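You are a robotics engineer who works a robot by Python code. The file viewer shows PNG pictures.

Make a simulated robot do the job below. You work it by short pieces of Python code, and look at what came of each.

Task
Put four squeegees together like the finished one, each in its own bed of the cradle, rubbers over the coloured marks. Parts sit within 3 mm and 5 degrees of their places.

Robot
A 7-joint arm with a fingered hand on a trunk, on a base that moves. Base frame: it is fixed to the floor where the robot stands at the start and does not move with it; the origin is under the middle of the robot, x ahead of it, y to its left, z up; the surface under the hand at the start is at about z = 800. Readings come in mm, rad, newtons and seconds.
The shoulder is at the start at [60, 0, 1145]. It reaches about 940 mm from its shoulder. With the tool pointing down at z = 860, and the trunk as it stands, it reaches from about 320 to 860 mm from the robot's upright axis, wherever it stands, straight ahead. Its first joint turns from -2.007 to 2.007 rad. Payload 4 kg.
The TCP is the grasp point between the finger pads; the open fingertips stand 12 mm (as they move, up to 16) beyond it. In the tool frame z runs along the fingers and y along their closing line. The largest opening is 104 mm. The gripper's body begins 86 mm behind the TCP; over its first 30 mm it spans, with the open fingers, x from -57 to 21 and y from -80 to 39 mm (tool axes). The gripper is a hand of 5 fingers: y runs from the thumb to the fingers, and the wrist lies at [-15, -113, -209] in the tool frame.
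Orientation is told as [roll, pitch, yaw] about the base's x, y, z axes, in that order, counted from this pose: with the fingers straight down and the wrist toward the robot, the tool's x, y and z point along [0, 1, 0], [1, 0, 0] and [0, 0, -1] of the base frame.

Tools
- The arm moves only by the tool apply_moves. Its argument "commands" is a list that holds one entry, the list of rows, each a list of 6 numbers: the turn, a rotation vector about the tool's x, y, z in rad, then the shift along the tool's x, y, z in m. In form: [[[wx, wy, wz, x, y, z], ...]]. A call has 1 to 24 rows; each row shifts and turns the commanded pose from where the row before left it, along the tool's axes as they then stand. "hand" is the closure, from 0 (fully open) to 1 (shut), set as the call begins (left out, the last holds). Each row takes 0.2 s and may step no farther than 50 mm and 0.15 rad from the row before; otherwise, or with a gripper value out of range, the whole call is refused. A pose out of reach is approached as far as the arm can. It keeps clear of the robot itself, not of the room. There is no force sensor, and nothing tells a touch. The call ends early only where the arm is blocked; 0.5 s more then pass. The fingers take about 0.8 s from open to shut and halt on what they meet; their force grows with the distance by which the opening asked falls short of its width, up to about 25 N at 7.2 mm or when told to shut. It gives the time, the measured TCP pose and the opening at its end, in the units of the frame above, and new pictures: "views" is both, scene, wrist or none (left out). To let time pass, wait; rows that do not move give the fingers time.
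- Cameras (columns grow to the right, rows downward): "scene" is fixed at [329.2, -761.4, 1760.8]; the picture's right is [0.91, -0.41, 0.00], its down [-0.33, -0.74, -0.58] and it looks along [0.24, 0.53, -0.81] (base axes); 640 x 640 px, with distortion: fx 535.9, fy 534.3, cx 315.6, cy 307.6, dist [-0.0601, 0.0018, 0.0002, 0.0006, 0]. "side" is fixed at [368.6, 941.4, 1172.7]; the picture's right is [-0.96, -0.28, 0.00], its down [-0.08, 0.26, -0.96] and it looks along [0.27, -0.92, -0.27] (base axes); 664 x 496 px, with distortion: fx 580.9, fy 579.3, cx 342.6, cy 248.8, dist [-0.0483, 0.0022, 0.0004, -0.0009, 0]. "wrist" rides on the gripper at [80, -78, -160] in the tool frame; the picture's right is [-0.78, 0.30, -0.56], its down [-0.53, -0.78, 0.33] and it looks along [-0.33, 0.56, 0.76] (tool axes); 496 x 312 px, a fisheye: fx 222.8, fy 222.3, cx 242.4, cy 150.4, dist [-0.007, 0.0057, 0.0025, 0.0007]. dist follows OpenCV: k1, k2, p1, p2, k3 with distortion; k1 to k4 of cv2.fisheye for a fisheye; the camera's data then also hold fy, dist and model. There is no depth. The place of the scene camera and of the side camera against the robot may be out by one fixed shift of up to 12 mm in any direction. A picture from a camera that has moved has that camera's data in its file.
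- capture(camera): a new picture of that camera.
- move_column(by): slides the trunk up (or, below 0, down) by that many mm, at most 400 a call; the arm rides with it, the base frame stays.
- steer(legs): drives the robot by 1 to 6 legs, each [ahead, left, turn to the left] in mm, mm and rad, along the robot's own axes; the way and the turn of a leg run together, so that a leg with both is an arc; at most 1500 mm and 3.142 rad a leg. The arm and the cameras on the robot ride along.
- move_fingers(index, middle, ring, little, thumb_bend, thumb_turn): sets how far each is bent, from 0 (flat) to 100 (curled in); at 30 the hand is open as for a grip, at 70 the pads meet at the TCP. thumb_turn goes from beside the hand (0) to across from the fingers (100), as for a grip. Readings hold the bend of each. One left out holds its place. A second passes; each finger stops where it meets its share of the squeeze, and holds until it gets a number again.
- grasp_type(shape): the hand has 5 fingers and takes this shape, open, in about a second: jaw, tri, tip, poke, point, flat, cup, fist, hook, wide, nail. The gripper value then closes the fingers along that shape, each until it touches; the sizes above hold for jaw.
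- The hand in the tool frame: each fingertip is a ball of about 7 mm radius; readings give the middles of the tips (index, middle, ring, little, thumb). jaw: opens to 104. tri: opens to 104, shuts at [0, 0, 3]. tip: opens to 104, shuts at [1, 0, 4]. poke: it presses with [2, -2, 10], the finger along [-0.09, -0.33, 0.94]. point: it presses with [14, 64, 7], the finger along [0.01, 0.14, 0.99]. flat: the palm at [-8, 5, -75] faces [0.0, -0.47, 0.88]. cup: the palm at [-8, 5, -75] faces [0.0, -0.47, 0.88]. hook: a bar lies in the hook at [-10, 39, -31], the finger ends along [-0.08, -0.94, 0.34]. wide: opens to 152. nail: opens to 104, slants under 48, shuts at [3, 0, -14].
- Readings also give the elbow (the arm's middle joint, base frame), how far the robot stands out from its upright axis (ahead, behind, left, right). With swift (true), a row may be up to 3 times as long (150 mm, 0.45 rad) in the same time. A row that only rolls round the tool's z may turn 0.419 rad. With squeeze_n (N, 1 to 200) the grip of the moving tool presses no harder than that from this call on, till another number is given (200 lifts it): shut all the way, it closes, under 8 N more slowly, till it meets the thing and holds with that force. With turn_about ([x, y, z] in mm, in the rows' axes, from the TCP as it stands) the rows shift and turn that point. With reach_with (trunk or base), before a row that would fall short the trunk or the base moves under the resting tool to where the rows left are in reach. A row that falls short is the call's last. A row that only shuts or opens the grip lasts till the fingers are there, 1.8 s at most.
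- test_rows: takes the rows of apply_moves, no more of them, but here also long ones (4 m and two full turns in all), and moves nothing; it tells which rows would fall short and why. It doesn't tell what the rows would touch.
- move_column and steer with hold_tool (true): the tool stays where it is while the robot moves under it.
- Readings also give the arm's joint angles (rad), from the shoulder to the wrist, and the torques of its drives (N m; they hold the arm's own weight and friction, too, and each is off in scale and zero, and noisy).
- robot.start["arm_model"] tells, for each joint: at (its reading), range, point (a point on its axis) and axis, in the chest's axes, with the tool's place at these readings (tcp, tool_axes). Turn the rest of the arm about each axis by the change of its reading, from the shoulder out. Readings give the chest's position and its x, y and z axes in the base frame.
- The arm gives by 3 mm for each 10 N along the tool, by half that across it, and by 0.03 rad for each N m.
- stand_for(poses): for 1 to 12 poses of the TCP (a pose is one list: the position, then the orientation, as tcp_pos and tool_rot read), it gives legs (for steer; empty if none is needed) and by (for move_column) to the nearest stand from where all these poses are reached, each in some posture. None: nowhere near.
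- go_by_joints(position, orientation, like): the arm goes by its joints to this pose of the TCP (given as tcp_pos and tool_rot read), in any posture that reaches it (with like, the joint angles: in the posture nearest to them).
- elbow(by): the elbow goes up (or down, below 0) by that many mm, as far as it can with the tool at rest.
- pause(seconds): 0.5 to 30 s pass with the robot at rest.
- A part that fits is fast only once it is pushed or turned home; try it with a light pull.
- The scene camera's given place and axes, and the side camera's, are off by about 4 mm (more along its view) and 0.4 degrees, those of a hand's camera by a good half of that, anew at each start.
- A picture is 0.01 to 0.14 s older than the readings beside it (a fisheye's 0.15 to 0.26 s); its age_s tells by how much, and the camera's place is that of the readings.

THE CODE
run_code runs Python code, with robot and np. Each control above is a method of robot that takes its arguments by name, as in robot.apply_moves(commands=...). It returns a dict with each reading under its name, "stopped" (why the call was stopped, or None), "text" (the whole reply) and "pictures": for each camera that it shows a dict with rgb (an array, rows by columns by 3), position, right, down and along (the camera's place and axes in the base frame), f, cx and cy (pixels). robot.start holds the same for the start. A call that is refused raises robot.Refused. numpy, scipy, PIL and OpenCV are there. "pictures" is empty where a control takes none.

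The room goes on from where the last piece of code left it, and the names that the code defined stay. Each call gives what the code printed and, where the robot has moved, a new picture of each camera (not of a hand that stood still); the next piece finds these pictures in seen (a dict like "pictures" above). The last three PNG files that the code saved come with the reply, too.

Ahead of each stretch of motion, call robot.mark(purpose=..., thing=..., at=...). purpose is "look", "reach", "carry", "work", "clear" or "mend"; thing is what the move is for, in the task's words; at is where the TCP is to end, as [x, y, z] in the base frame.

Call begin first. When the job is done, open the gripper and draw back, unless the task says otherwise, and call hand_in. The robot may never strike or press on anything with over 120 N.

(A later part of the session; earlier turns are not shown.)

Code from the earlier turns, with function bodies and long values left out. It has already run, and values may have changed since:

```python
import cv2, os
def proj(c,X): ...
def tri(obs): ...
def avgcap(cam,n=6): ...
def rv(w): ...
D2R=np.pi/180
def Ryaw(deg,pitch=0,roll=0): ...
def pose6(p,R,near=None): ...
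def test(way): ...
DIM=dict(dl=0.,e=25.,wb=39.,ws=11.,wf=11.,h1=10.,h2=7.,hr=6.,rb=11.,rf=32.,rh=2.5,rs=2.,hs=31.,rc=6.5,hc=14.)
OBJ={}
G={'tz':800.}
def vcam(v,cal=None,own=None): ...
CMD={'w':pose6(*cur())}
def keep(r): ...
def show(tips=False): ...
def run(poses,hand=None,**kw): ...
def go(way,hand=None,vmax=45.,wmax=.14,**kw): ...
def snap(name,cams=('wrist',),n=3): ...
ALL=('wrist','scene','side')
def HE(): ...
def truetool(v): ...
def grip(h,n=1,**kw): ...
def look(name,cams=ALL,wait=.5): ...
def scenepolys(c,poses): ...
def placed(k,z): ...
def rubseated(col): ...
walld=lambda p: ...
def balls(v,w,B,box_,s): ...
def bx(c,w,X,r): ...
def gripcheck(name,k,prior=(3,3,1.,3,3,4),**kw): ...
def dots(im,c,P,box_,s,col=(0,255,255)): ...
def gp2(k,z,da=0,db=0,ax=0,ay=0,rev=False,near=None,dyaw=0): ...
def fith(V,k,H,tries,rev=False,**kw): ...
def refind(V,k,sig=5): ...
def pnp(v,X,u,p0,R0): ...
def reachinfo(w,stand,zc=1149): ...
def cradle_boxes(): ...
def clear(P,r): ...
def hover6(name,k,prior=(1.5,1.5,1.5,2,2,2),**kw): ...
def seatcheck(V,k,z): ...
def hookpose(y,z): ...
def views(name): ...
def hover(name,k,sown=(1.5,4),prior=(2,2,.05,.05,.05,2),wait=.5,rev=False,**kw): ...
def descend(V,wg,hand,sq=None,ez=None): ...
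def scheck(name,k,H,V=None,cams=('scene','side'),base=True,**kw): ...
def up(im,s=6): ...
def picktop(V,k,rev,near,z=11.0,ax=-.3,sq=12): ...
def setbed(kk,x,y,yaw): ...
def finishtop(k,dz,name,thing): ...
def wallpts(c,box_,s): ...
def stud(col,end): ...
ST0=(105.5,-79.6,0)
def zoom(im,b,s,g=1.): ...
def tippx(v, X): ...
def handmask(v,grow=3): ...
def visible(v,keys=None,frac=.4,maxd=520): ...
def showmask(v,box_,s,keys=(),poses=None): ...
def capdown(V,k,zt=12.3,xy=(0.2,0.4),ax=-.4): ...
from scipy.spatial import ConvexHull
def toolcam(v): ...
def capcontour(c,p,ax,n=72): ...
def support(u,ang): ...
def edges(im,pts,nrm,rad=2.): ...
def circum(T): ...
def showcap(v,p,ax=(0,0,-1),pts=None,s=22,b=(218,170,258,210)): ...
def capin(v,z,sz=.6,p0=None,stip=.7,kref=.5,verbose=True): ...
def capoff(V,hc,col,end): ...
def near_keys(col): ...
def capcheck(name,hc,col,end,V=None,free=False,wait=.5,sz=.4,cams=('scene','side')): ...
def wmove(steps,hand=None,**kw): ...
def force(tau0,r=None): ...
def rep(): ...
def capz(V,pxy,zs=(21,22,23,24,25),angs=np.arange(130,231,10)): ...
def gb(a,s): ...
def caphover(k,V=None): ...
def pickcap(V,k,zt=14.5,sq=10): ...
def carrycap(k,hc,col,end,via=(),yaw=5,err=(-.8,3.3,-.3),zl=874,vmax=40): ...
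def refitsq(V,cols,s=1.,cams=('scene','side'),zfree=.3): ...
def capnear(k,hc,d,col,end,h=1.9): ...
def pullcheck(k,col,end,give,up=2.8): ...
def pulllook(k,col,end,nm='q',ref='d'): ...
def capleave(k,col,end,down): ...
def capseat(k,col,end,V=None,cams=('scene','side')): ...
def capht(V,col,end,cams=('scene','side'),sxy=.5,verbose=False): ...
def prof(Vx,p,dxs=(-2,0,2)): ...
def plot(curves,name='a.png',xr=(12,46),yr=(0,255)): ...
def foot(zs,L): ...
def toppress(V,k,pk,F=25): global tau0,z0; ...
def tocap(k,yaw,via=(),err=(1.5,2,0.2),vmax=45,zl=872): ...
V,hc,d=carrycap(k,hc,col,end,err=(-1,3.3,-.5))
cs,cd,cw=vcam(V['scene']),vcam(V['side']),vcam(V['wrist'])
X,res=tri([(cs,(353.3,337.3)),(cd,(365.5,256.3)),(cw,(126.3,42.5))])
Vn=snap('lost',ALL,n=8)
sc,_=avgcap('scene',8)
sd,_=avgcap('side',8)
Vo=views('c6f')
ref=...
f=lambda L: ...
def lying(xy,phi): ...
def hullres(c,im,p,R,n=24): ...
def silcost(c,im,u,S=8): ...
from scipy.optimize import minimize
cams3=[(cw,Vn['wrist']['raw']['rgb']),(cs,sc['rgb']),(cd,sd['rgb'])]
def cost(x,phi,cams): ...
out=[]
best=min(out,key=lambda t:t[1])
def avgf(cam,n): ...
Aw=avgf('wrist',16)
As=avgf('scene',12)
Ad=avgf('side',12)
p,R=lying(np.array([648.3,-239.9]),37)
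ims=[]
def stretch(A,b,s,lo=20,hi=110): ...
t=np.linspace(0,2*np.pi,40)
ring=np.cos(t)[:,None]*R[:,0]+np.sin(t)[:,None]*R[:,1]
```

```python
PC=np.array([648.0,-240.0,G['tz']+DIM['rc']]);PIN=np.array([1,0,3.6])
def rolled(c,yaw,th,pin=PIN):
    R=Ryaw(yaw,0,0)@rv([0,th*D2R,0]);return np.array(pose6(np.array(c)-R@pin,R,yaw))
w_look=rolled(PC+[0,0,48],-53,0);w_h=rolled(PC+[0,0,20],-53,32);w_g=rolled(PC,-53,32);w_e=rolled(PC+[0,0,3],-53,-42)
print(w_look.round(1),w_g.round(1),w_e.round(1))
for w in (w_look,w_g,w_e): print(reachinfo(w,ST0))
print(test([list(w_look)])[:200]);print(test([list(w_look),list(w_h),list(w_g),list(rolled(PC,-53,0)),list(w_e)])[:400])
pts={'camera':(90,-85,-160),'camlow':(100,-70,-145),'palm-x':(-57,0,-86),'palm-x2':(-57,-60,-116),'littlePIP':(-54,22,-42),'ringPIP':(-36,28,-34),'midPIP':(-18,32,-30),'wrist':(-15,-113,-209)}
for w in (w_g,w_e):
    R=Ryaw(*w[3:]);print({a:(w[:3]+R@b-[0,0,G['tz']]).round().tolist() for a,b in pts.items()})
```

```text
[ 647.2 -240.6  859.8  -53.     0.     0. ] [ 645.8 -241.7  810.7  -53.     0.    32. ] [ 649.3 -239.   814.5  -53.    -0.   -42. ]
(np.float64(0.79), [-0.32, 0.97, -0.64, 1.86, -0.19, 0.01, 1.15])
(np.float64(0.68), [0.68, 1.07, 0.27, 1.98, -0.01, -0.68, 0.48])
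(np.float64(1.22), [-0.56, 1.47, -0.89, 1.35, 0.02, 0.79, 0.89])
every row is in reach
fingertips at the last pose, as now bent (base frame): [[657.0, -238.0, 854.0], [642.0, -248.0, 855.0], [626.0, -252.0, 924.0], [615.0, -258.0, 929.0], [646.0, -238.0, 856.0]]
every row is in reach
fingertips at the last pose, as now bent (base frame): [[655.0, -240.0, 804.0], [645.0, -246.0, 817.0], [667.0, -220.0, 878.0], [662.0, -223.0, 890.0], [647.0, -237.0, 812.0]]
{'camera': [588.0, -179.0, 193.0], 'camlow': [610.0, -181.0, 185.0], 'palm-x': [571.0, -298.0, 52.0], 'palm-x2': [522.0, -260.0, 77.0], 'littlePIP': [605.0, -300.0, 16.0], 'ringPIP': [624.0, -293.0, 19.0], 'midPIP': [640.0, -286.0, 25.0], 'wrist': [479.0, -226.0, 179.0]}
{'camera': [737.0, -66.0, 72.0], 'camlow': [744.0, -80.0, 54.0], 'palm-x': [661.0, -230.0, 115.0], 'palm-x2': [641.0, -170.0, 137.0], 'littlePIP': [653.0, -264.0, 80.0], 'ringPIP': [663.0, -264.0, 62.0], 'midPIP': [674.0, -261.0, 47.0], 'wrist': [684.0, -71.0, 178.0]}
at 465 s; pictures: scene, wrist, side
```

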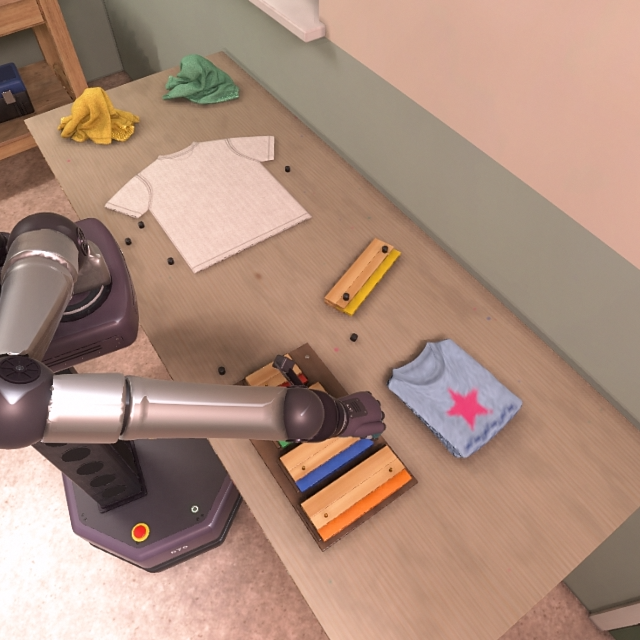

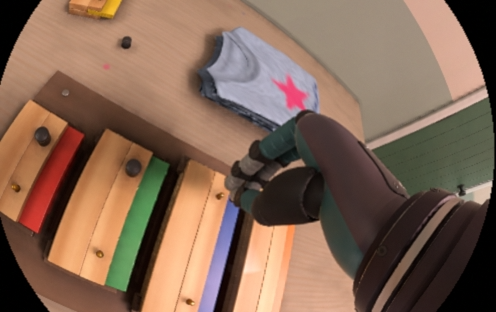

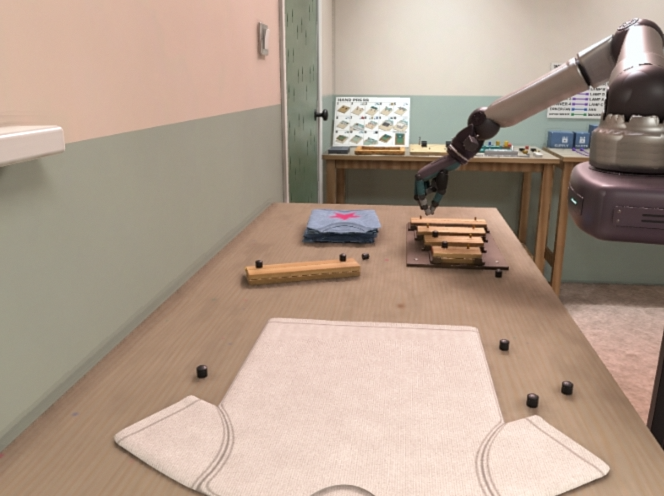

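```python
OBJ['base_b']['p'][:2]=OBJ['top_b']['p'][:2]
robot.mark(purpose='mend',thing='fallen cap',at=[648.,-240.,float(G['tz']+11)])
keep(robot.grasp_type(shape='tip'))
w0=np.array(CMD['w']);wl=w_look-[1,2,0,-.5,0,0]
go([[w0[0]+70,w0[1]+130,876,-38,0,0],list(wl)],hand=1-28/104)
V=look('fl1');show(True)
Aw=avgf('wrist',10);cw=vcam(V['wrist']);p,R=lying(PC,37)
m=proj(cw,PC).round().astype(int);b=(m[0]-16,m[1]-16,m[0]+16,m[1]+16);s=20
z=np.hstack([zoom(Aw,b,s,.55),stretch(Aw,b,s,10,90)])
cv2.imwrite('a.png',z[...,::-1]);print(m,proj(cw,p),proj(cw,p+R[:,2]*12.6))
```

```text
t 470.1 tcp [644.6, -240.2, 859.2, -52.94, 0.0, 0.0] err [-1.6, 2.4, -0.58, -0.44, 0.0, 0.0] width 28.4 q [-0.3, 0.95, -0.63, 1.88, 0.52, -0.01, 0.41] chest [108.8, -74.4, 1144.7]
  bend [58.0, 93.0, 95.0, 96.0, 59.0, 100.0] tips [[0.5, 20.8, 4.0], [-9.2, -2.7, -46.5], [-24.4, -6.6, -55.4], [-35.5, -7.5, -61.4], [-0.9, -22.0, 2.9]] tau [-1.1, -15.62, -5.4, -5.14, -0.12, -0.99, -0.31]
[212 198] [216.56016991 200.27509239] [206.6808654  194.70680153]
at 470 s; pictures: scene, wrist, side, a.png
```

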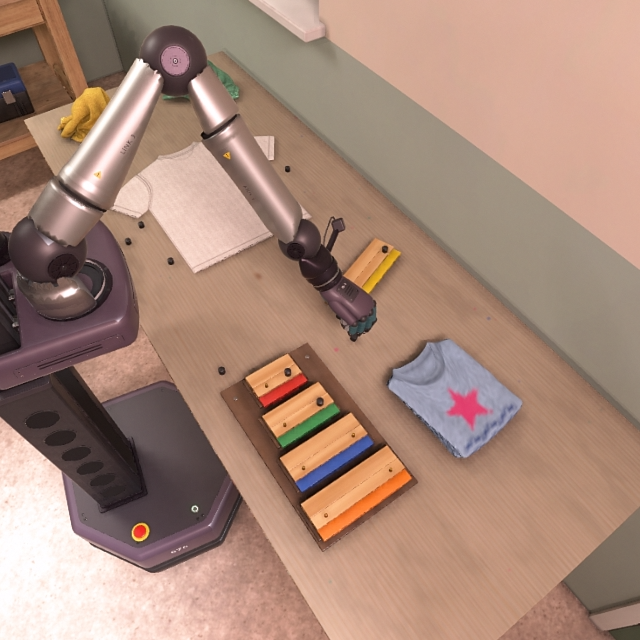

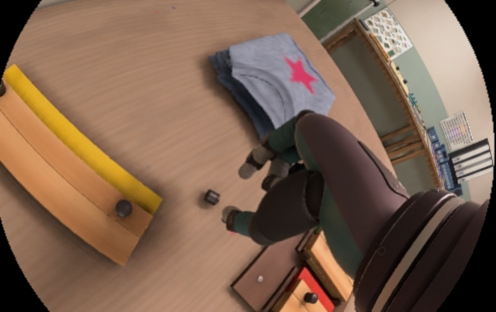

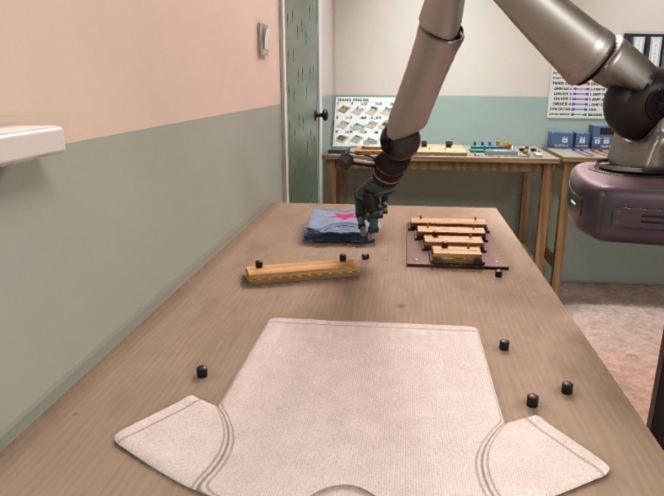

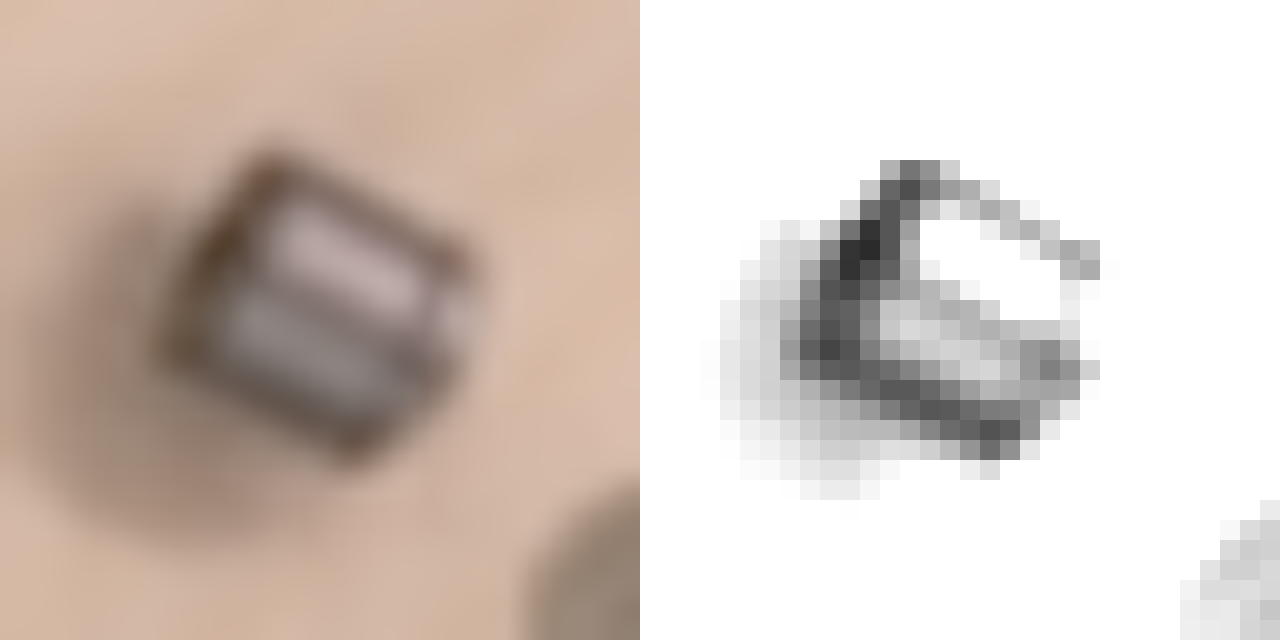

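```python
PIN=np.array([0,-.6,3.5]);e=np.array([-1.6,2.2,-.6,-.44,0,0])
w1=rolled(PC+[0,0,22],-53,24,PIN)-e;w2=rolled(PC+[0,0,4],-53,28,PIN)-e
go([list(w1),list(w2)],vmax=14,wmax=.12)
V=look('fl2');show(True)
def lyfit(V,xy0,phi=37):
    v=V['wrist'];c=vcam(v);im=v['raw']['rgb'];m=handmask_tip(v);p,R=lying(xy0,phi);x=np.array([*xy0[:2],phi],float)
    return x
v=V['wrist'];t,Rt=truetool(v);c=vcam(v)
T=t+v['tips'][[0,4]]@Rt.T;print('tips world',(T-[0,0,G['tz']]).round(1),'mid-cap',(T.mean(0)-PC).round(1))
p,R=lying(PC,217);ims=[]
for cam,h,s in (('wrist',26,12),('scene',16,19),('side',16,19)):
    c=vcam(V[cam]);u=hullres(c,None,p,R);m=u.mean(0).round().astype(int);b=(m[0]-h,m[1]-h,m[0]+h,m[1]+h);z=zoom(c['rgb'],b,s,.6)
    cv2.polylines(z,[((u-b[:2]+.5)*s-.5).round().astype(np.int32)],True,(0,255,255),1)
    for X_ in T:
        q=(proj(c,X_)-b[:2]+.5)*s-.5;cv2.circle(z,(int(q[0]),int(q[1])),int(7*s*c['f']/np.linalg.norm(X_-c['position'])),(0,255,0),1)
    ims.append(z[:600,:600])
cv2.imwrite('a.png',np.hstack(ims)[...,::-1])
```

```text
t 472.4 tcp [648.6, -241.6, 815.2, -53.0, 0.06, 27.85] err [-0.05, 2.07, -0.67, -0.44, 0.06, -0.15] width 28.3 q [0.49, 0.99, 0.09, 1.98, 0.0, -0.61, 0.62] chest [108.1, -76.5, 1145.0]
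  bend [58.0, 93.0, 95.0, 96.0, 59.0, 100.0] tips [[0.5, 20.8, 4.0], [-9.2, -2.7, -46.5], [-24.4, -6.6, -55.4], [-35.5, -7.5, -61.4], [-0.9, -22.0, 2.9]] tau [-1.15, -16.53, -0.63, -4.02, -0.16, -1.13, -0.36]
tips world [[ 662.6 -257.1    9.3]
 [ 635.4 -224.     9.7]] mid-cap [ 1.  -0.5  2.8]
at 472 s; pictures: scene, wrist, side, a.png
```

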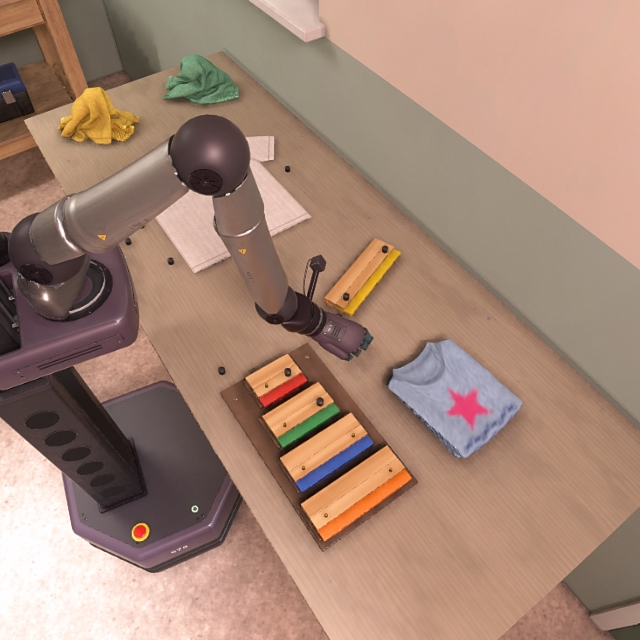

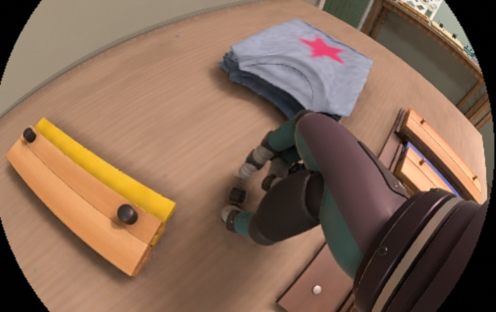

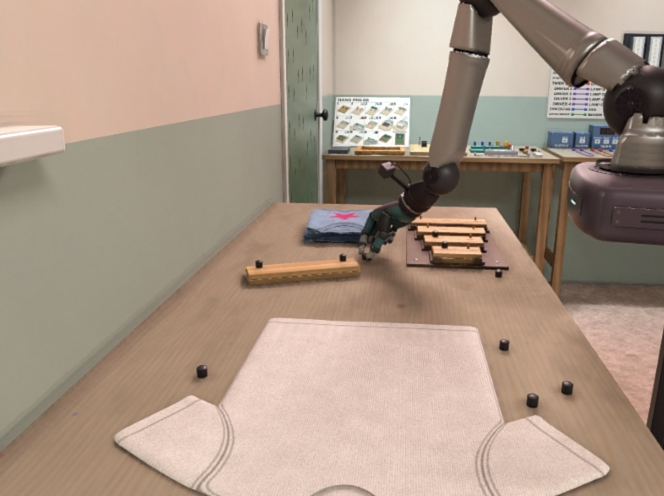

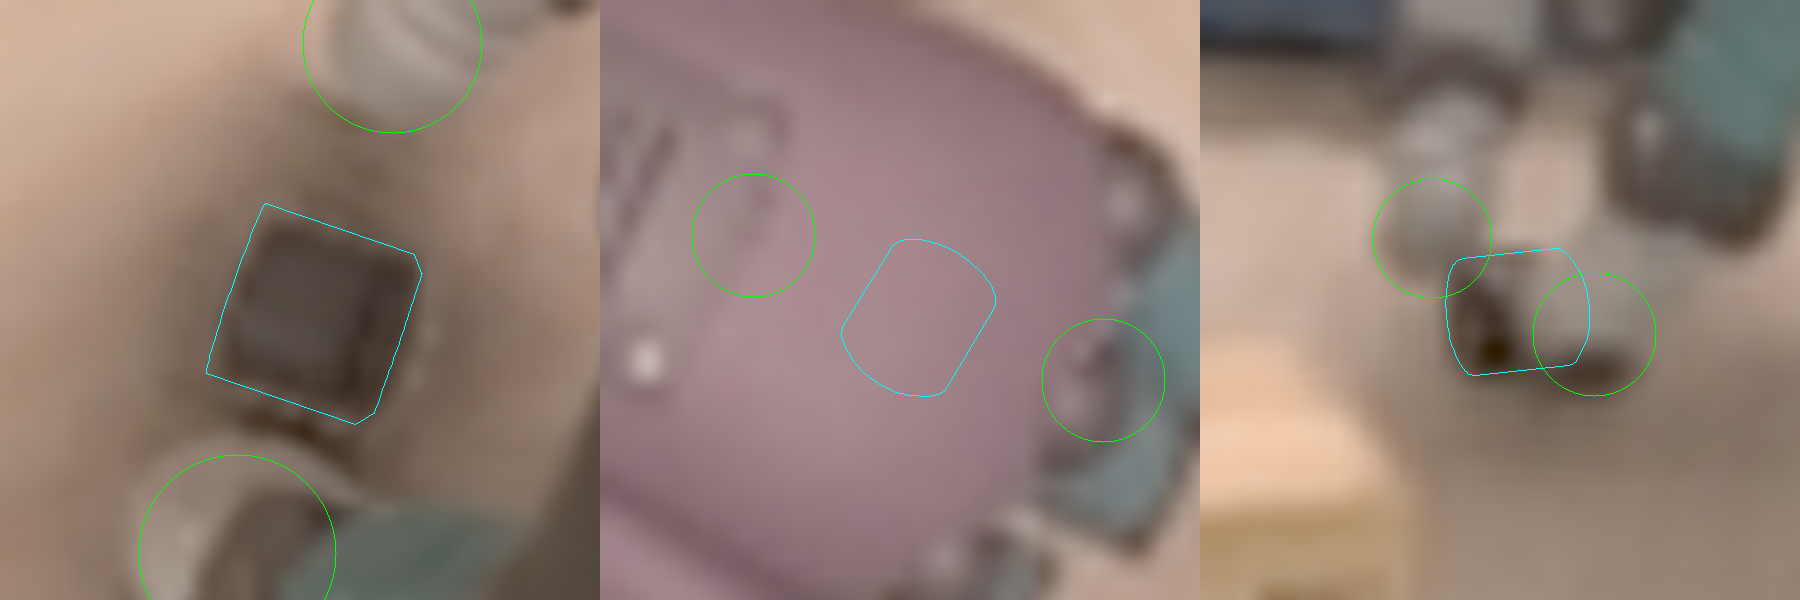

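```python
wmove([(0,0,-1.8),(0,0,-3.2)])
r=grip(1,squeeze_n=6);show(True)
def lyview(V,PCx=None,Rx=None):
    v=V['wrist'];t,Rt=truetool(v);T=t+v['tips'][[0,4]]@Rt.T;print('tips world',(T-[0,0,G['tz']]).round(1));ims=[]
    for cam,h,s in (('wrist',26,12),('side',16,19)):
        c=vcam(V[cam]);m=proj(c,T.mean(0)).round().astype(int);b=(m[0]-h,m[1]-h,m[0]+h,m[1]+h);z=zoom(c['rgb'],b,s,.6)
        if PCx is not None:
            u=hullres(c,None,PCx,Rx);cv2.polylines(z,[((u-b[:2]+.5)*s-.5).round().astype(np.int32)],True,(0,255,255),1)
        ims.append(z[:600,:600])
    cv2.imwrite('a.png',np.hstack(ims)[...,::-1]);return T
V=look('fl3',wait=0);T=lyview(V,*lying(PC,217))
```

```text
t 475.0 tcp [649.9, -241.5, 811.9, -53.0, 0.06, 27.85] err [1.25, 2.17, -0.77, -0.44, 0.06, -0.15] width 4.5 q [0.49, 1.0, 0.08, 1.97, -0.0, -0.61, 0.62] chest [108.0, -76.5, 1145.0]
  bend [65.0, 97.0, 99.0, 100.0, 67.0, 100.0] tips [[1.0, 10.8, 5.2], [-8.8, -3.8, -52.6], [-25.3, -6.4, -60.9], [-35.9, -6.7, -65.9], [0.8, -13.0, 2.7]] tau [-0.96, -15.72, -0.8, -3.15, -0.22, -0.79, -0.38]
tips world [[ 657.2 -249.2    7.3]
 [ 641.7 -231.     9.4]]
at 475 s; pictures: scene, wrist, side, a.png
```

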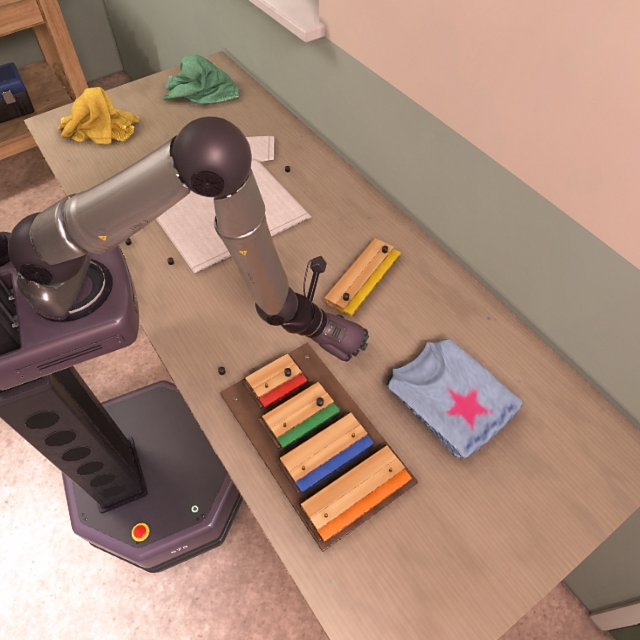

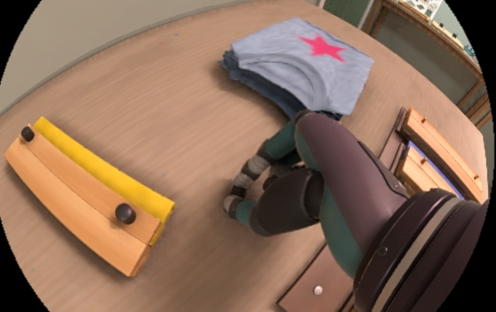

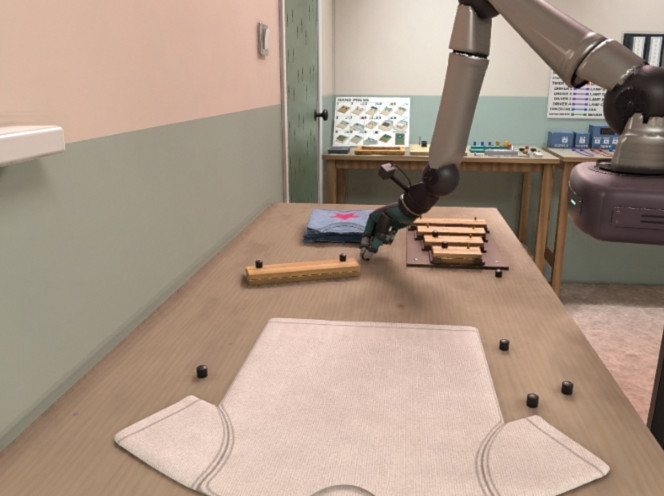

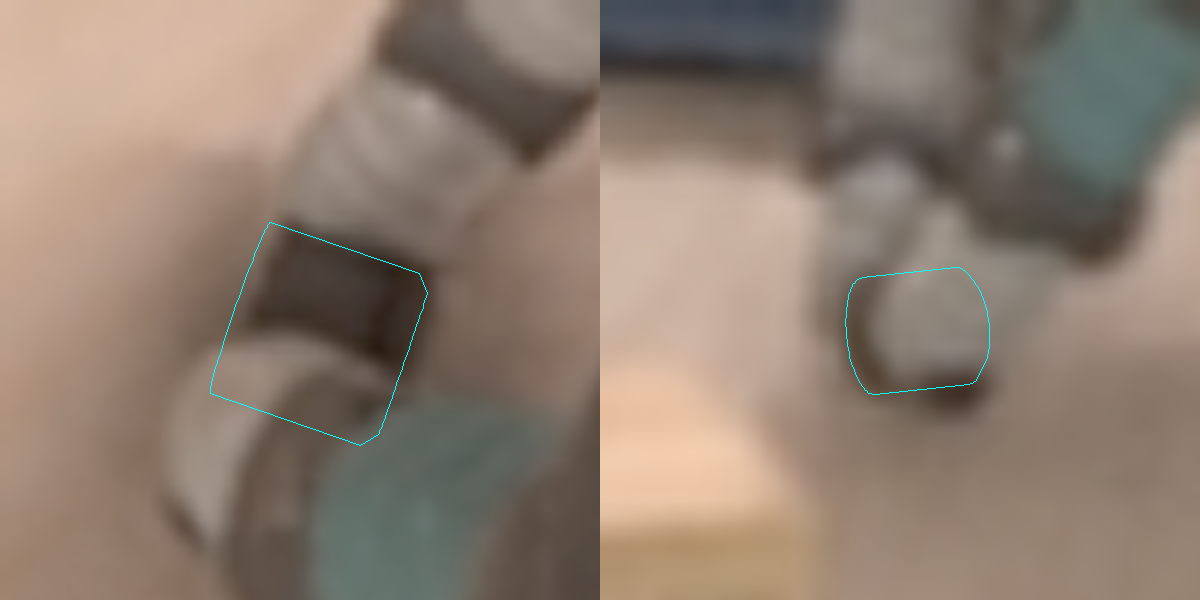

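```python
w0=np.array(CMD['w']);pin=np.array([.9,-1.1,4.]);c0=w0[:3]+Ryaw(*w0[3:])@pin;R0=Ryaw(*w0[3:])
ths=[0,-2,-7,-14,-21.5,-29,-36.5,-44,-51.5,-59,-65,-70,-72];zs=[3,6,7]+[7]*10
poses=[]
for th,z in zip(ths,zs):
    R=R0@rv([0,th*D2R,0]);poses.append((c0+[0,0,z]-R@pin,R))
run(poses)
V=look('fl4',wait=0.5);show(True)
v=V['wrist'];t,Rt=truetool(v);T=t+v['tips'][[0,4]]@Rt.T
a=Rt@rv([0,28*D2R,0]).T@[-1,0,0];print('cap axis',a.round(2));b=np.cross([0,0,1],a);b/=np.linalg.norm(b)
T=lyview(V,T.mean(0)-a*4.5,np.c_[b,np.cross(a,b),a])
```

```text
t 478.7 tcp [651.6, -238.5, 819.6, -53.11, -0.23, -44.12] err [-0.86, 2.25, -0.47, -0.55, -0.23, -0.12] width 0.0 q [-0.66, 1.64, -1.16, 1.34, 0.43, 0.87, 0.61] chest [108.7, -75.2, 1145.8]
  bend [68.0, 99.0, 100.0, 100.0, 70.0, 100.0] tips [[2.1, 3.3, 5.0], [-8.6, -3.3, -57.0], [-24.9, -7.6, -64.9], [-35.5, -7.3, -69.0], [-0.3, -5.3, 3.4]] tau [-1.03, -18.29, -8.89, -1.29, -0.93, -0.19, -0.29]
cap axis [-0.25 -0.18  0.95]
tips world [[ 653.5 -241.6   12.6]
 [ 647.9 -235.    15.4]]
at 479 s; pictures: scene, wrist, side, a.png
```

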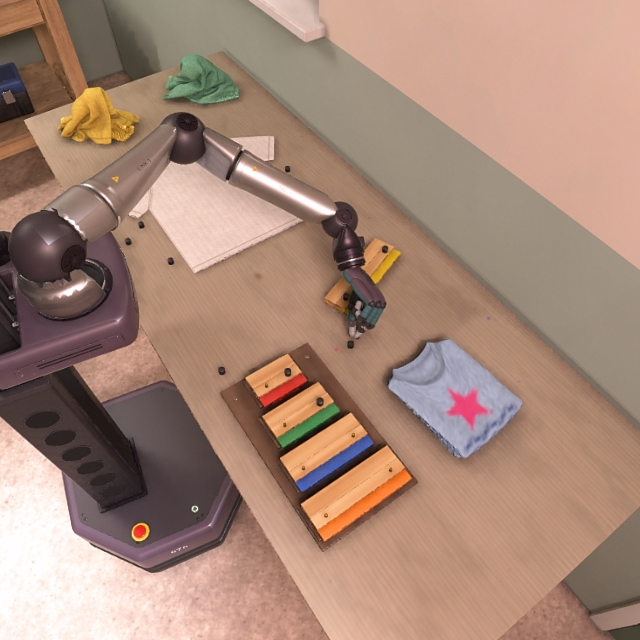

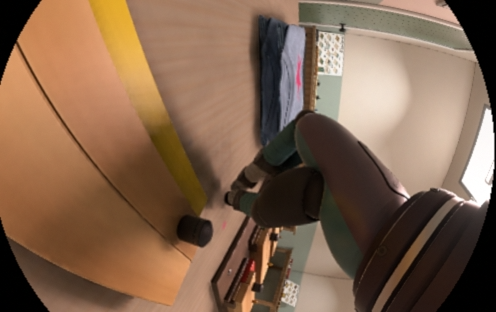

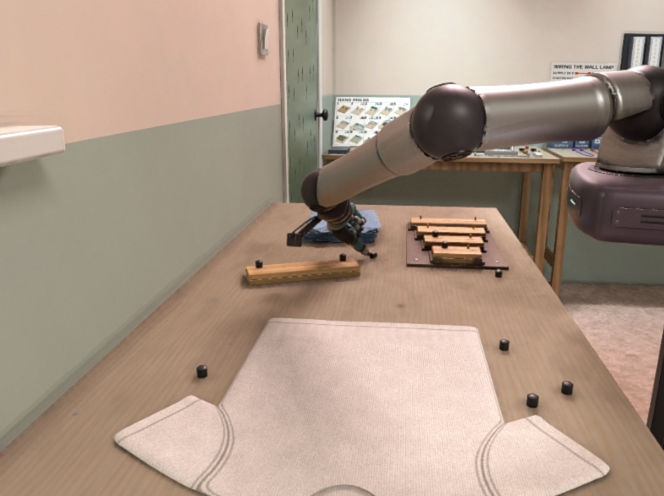

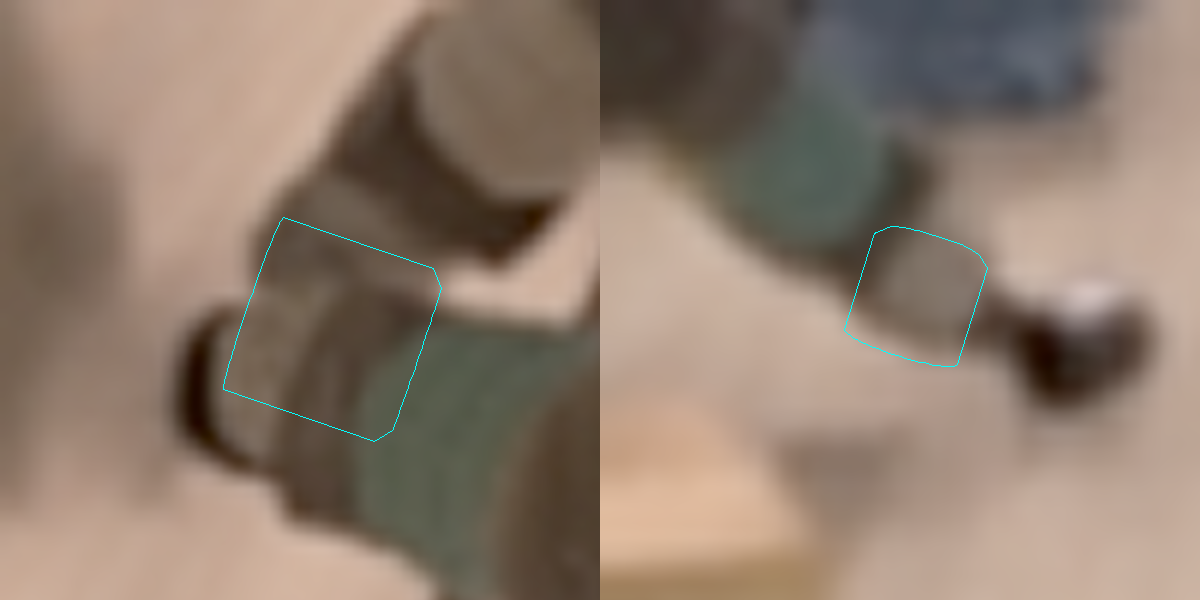

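```python
cs,cd,cw=vcam(V['scene']),vcam(V['side']),vcam(V['wrist'])
As=avgf('scene',10);Ad=avgf('side',10);Aw=avgf('wrist',8)
X,res=tri([(cs,(350.3,344.3)),(cd,(374.3,255.3))]);print(X,res,X[2]-G['tz'])
cams2=[(cs,As),(cd,Ad)]
out=[]
for phi in range(0,360,15):
    r=minimize(cost,X[:2],args=(phi,cams2),method='Nelder-Mead',options=dict(xatol=.05,fatol=.01,initial_simplex=X[:2]+np.array([[0,0],[1,0],[0,1]])));out.append((phi,round(float(r.fun),1),r.x.round(1).tolist()))
print(out)
def cost_up(x): return sum((silcost(c,im,hullres(c,im,np.r_[x,G['tz']],np.eye(3)))[0]**2).sum() for c,im in cams2)
r=minimize(cost_up,X[:2],method='Nelder-Mead');print('upright',r.fun,r.x)
best=min(out,key=lambda t:t[1]);p,R=lying(np.array(best[2]),best[0]);ims=[];ims2=[]
for c,im in cams2+[(cw,Aw)]:
    u=hullres(c,im,p,R);m=u.mean(0).round().astype(int);h=13 if c is cw else 9;s=500//(2*h);b=(m[0]-h,m[1]-h,m[0]+h,m[1]+h);z=zoom(im,b,s,.6);ims2.append(z[:480,:480].copy())
    cv2.polylines(z,[((u-b[:2]+.5)*s-.5).round().astype(np.int32)],True,(0,255,255),1);ims.append(z[:480,:480])
cv2.imwrite('a.png',np.vstack([np.hstack(ims2),np.hstack(ims)])[...,::-1])
cv2.imwrite('b.png',zoom(Aw,(165,200,225,260),16,.6)[...,::-1])
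```

```text
[ 632.89514995 -253.28241166  807.73470478] [array([-0.73,  0.53]), array([-0.8 , -0.34])] 6.270320957284866
[(0, 46.5, [632.9, -253.3]), (15, 46.4, [634.6, -252.2]), (30, 44.4, [632.8, -253.3]), (45, 51.2, [633.0, -253.3]), (60, 47.3, [632.9, -252.5]), (75, 47.6, [632.9, -252.5]), (90, 43.6, [632.6, -252.6]), (105, 45.3, [632.7, -252.7]), (120, 46.0, [634.4, -252.7]), (135, 49.2, [634.5, -251.6]), (150, 48.8, [634.4, -251.8]), (165, 40.4, [633.7, -252.2]), (180, 43.9, [634.2, -251.5]), (195, 44.2, [632.6, -252.7]), (210, 40.9, [634.3, -252.0]), (225, 40.2, [633.6, -252.4]), (240, 47.1, [634.2, -252.4]), (255, 48.7, [634.6, -252.5]), (270, 43.6, [634.6, -252.9]), (285, 44.9, [632.8, -253.0]), (300, 45.7, [634.8, -253.6]), (315, 52.0, [633.0, -252.7]), (330, 49.0, [633.0, -252.3]), (345, 49.5, [633.1, -253.3])]
upright 41.09397035453569 [ 634.72898168 -251.66713592]
at 479 s; pictures: a.png, b.png
```

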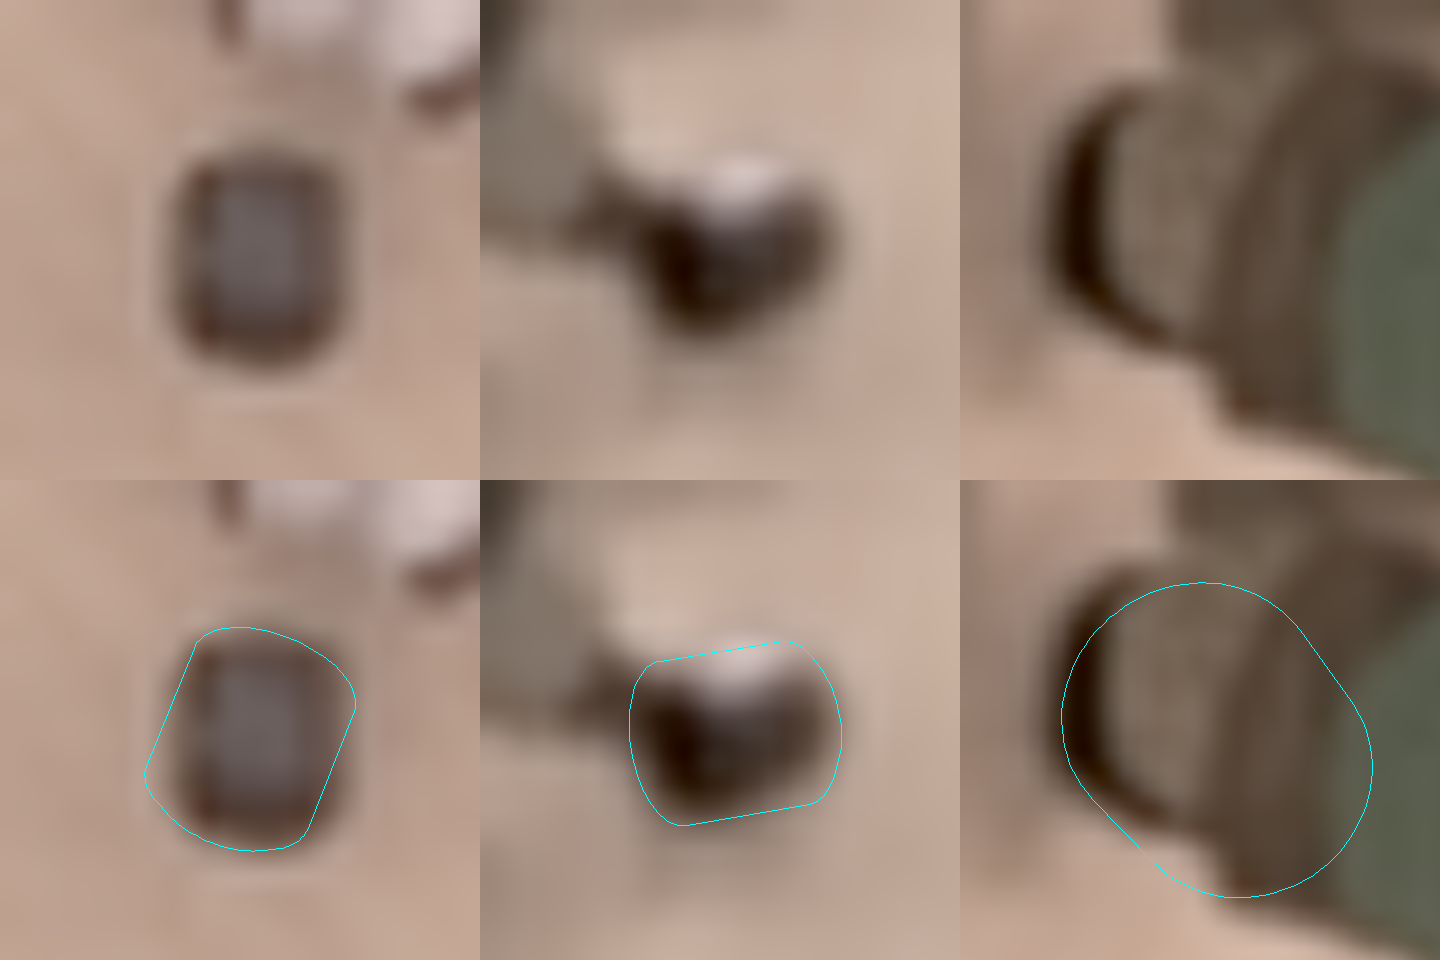

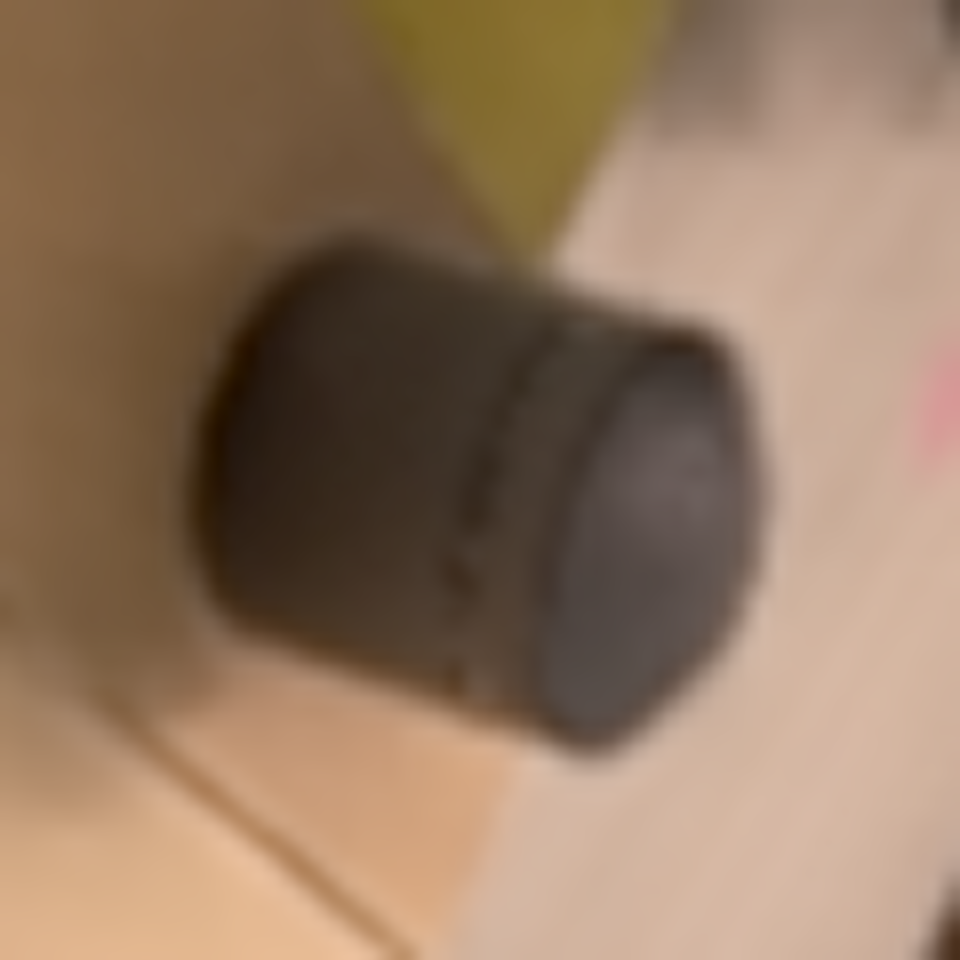

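```python
PC=np.array([633.9,-252.3,G['tz']+DIM['rc']]);yaw=-30
e=np.array([0,2.1,-.6,-.44,0,0]);w0=np.array(CMD['w'])
way=[list(rolled(PC+[10,10,26],-47,-30,PIN)-e),list(rolled(PC+[0,0,24],yaw,20,PIN)-e),list(rolled(PC+[0,0,4],yaw,28,PIN)-e)]
tt=test(way);assert 'every row' in tt,tt
robot.mark(purpose='mend',thing='fallen cap',at=[float(x) for x in PC+[0,0,3]])
go(way,hand=1-27/104,vmax=16,wmax=.14)
V=look('fl5');show(True)
v=V['wrist'];cw=vcam(v);Aw=avgf('wrist',6)
def lyres(x):
    p,R=lying(x[:2],x[2]);return (silcost(cw,Aw,hullres(cw,Aw,p,R))[0]**2).sum()
T=lyview(V,*lying(PC,240));print(T.mean(0)-PC)
m=proj(cw,PC).round().astype(int);b=(m[0]-16,m[1]-16,m[0]+16,m[1]+16);z=zoom(Aw,b,25,.55);u=hullres(cw,Aw,*lying(PC,240));cv2.polylines(z,[((u-b[:2]+.5)*25-.5).round().astype(np.int32)],True,(0,255,255),1);cv2.imwrite('b.png',z[...,::-1]);print(b)
```

```text
t 482.9 tcp [633.8, -253.6, 815.2, -29.91, 0.4, 27.85] err [0.2, 2.52, -0.67, -0.35, 0.4, -0.15] width 26.4 q [1.05, 1.1, 0.52, 1.89, -0.49, -0.33, 0.27] chest [107.5, -77.0, 1144.9]
  bend [59.0, 93.0, 95.0, 96.0, 59.0, 100.0] tips [[0.2, 20.0, 4.1], [-9.6, -4.1, -47.4], [-25.6, -7.2, -56.0], [-35.4, -7.5, -61.8], [0.0, -21.3, 3.3]] tau [-1.07, -16.4, 3.14, -3.81, -0.3, -1.09, -0.34]
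tips world [[ 650.4 -261.4   10.2]
 [ 614.3 -241.3   11. ]]
[-1.5221963   0.94676073  3.86295833]
(np.int64(221), np.int64(176), np.int64(253), np.int64(208))
at 483 s; pictures: scene, wrist, side, a.png, b.png
```

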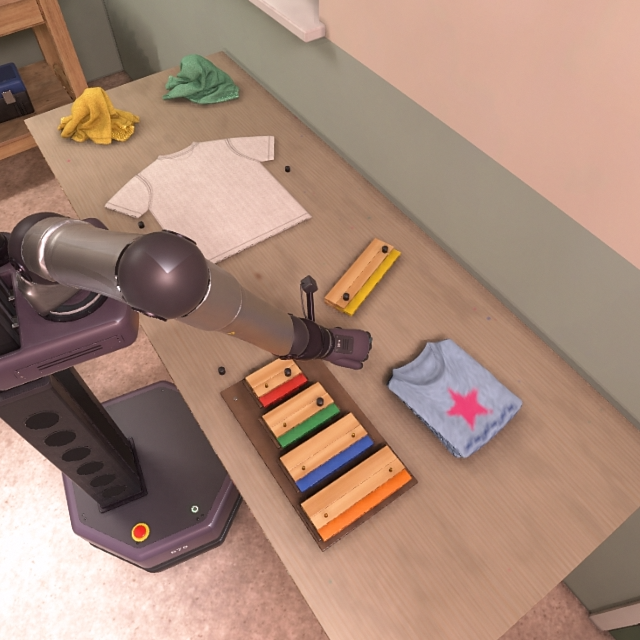

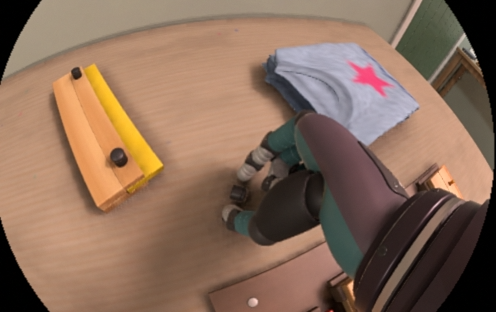

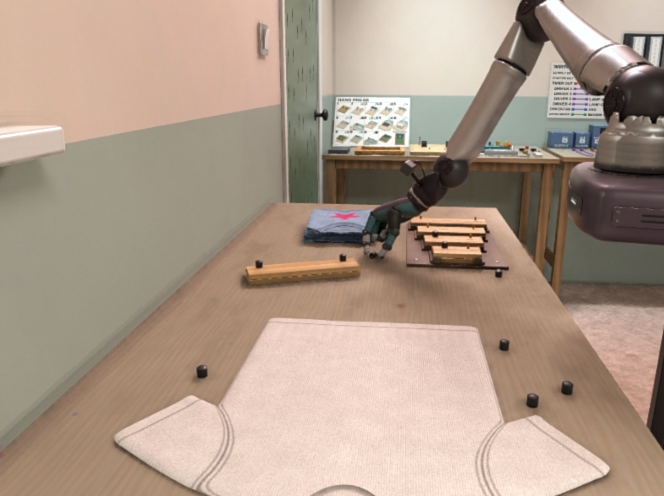

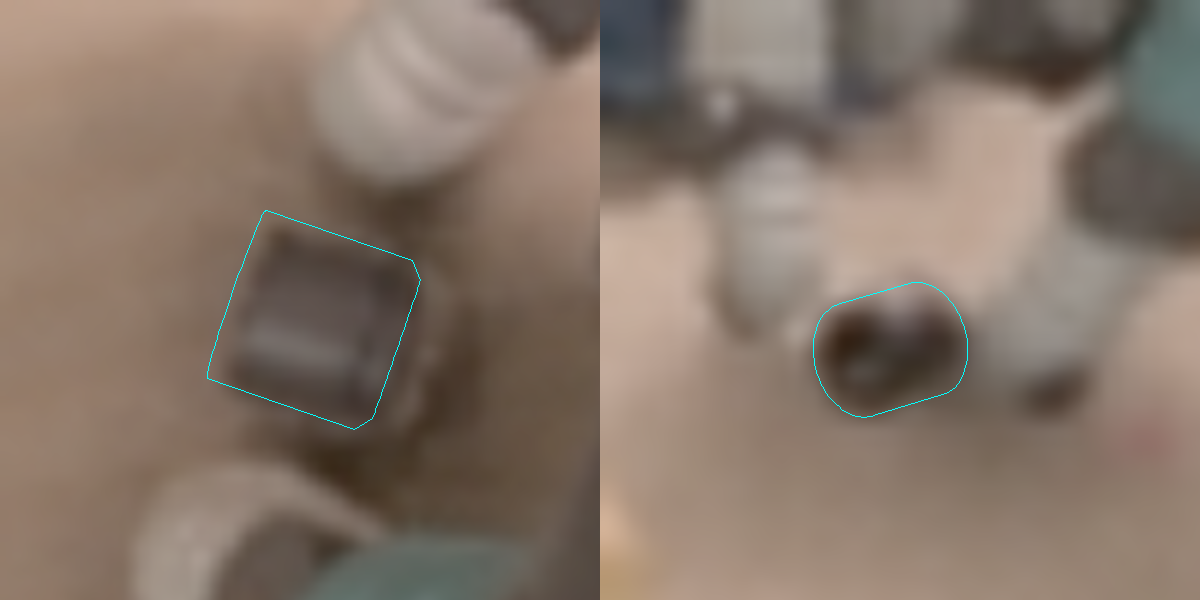

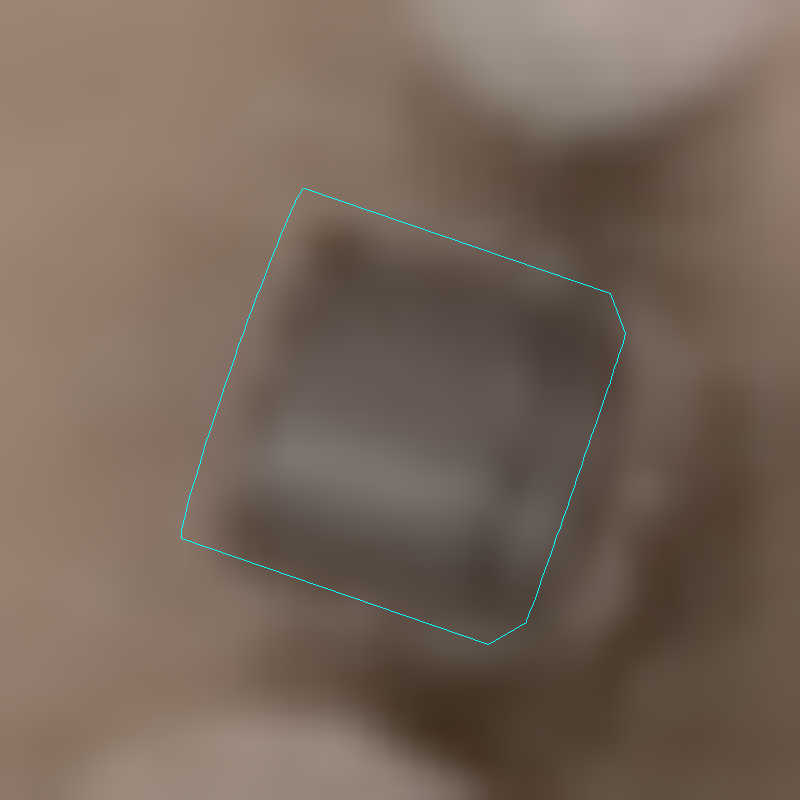

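```python
a=np.array([-.5,-.866,0]);yt=np.array([.866,-.5,0]);g=(a*1.6+yt*1.2)
wmove([(g[0]*.7,g[1]*.7,-1.3),(g[0],g[1],-3.0)])
r=grip(1,squeeze_n=2.5);show(True);T=np.array(r['fingertips']);dist=np.linalg.norm(T[0]-T[4]);print('tip distance',dist)
assert 22<dist<29
w0=np.array(CMD['w']);pin=(T[0]+T[4])/2;R0=Ryaw(*w0[3:]);c0=w0[:3]+R0@pin
ths=[0,0,-2,-11,-25,-40,-54,-66,-72,-73,-73];zs=[-1.1,-1.1,3.5,5,5,5,5,4.5,2.5,.5,-.5]
poses=[]
for th,z in zip(ths,zs):
    R=R0@rv([0,th*D2R,0]);poses.append((c0+[0,0,z]-R@pin,R))
r=run(poses,swift=True);show(True)
r=grip(1-27/104,2);show(True)
V=look('fl6',wait=.5);cs,cd,cw=vcam(V['scene']),vcam(V['side']),vcam(V['wrist'])
T=lyview(V);m=proj(cs,T.mean(0)).round().astype(int);cv2.imwrite('b.png',zoom(cs['rgb'],(m[0]-22,m[1]-22,m[0]+22,m[1]+22),16,.6)[...,::-1])
```

```text
t 484.6 tcp [633.7, -255.0, 813.7, -29.91, 0.4, 27.85] err [-0.14, 3.11, 0.83, -0.35, 0.4, -0.15] width 6.1 q [1.06, 1.12, 0.52, 1.88, -0.49, -0.33, 0.27] chest [107.3, -77.0, 1144.9]
  bend [65.0, 93.0, 95.0, 96.0, 66.0, 100.0] tips [[1.7, 10.7, 4.9], [-9.6, -4.1, -47.4], [-25.6, -7.2, -56.0], [-35.4, -7.5, -61.8], [1.3, -13.9, 2.9]] tau [-1.15, -15.5, 2.61, -3.29, -0.3, -0.8, -0.38]
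tip distance 24.684408034222738
t 487.4 tcp [636.9, -249.3, 815.7, -29.91, -0.17, -45.38] err [0.67, 4.59, 2.25, -0.35, -0.17, -0.38] width 5.7 q [-0.8, 1.64, -1.12, 1.66, 0.66, 0.36, 0.2] chest [107.9, -74.0, 1147.9]
  bend [67.0, 96.0, 98.0, 99.0, 67.0, 100.0] tips [[1.0, 8.9, 4.5], [-9.2, -3.8, -51.5], [-24.5, -5.8, -60.4], [-37.3, -7.6, -66.3], [-1.0, -12.7, 2.9]] tau [-1.21, -14.77, -8.09, -0.76, -0.32, -0.35, -0.19]
t 489.4 tcp [636.1, -251.3, 812.9, -29.91, -0.06, -45.26] err [-0.13, 2.59, -0.55, -0.35, -0.06, -0.26] width 26.3 q [-0.8, 1.64, -1.12, 1.66, 0.66, 0.36, 0.19] chest [108.2, -74.3, 1147.8]
  bend [58.0, 93.0, 95.0, 96.0, 60.0, 100.0] tips [[0.0, 20.7, 4.2], [-8.3, -3.6, -46.5], [-25.2, -6.6, -55.8], [-35.4, -8.2, -61.8], [0.2, -21.8, 2.9]] tau [-0.58, -15.2, -8.77, -0.66, -0.46, -0.69, -0.33]
tips world [[ 652.5 -263.6    8.7]
 [ 616.2 -241.5    9.5]]
at 490 s; pictures: scene, wrist, side, a.png, b.png
```

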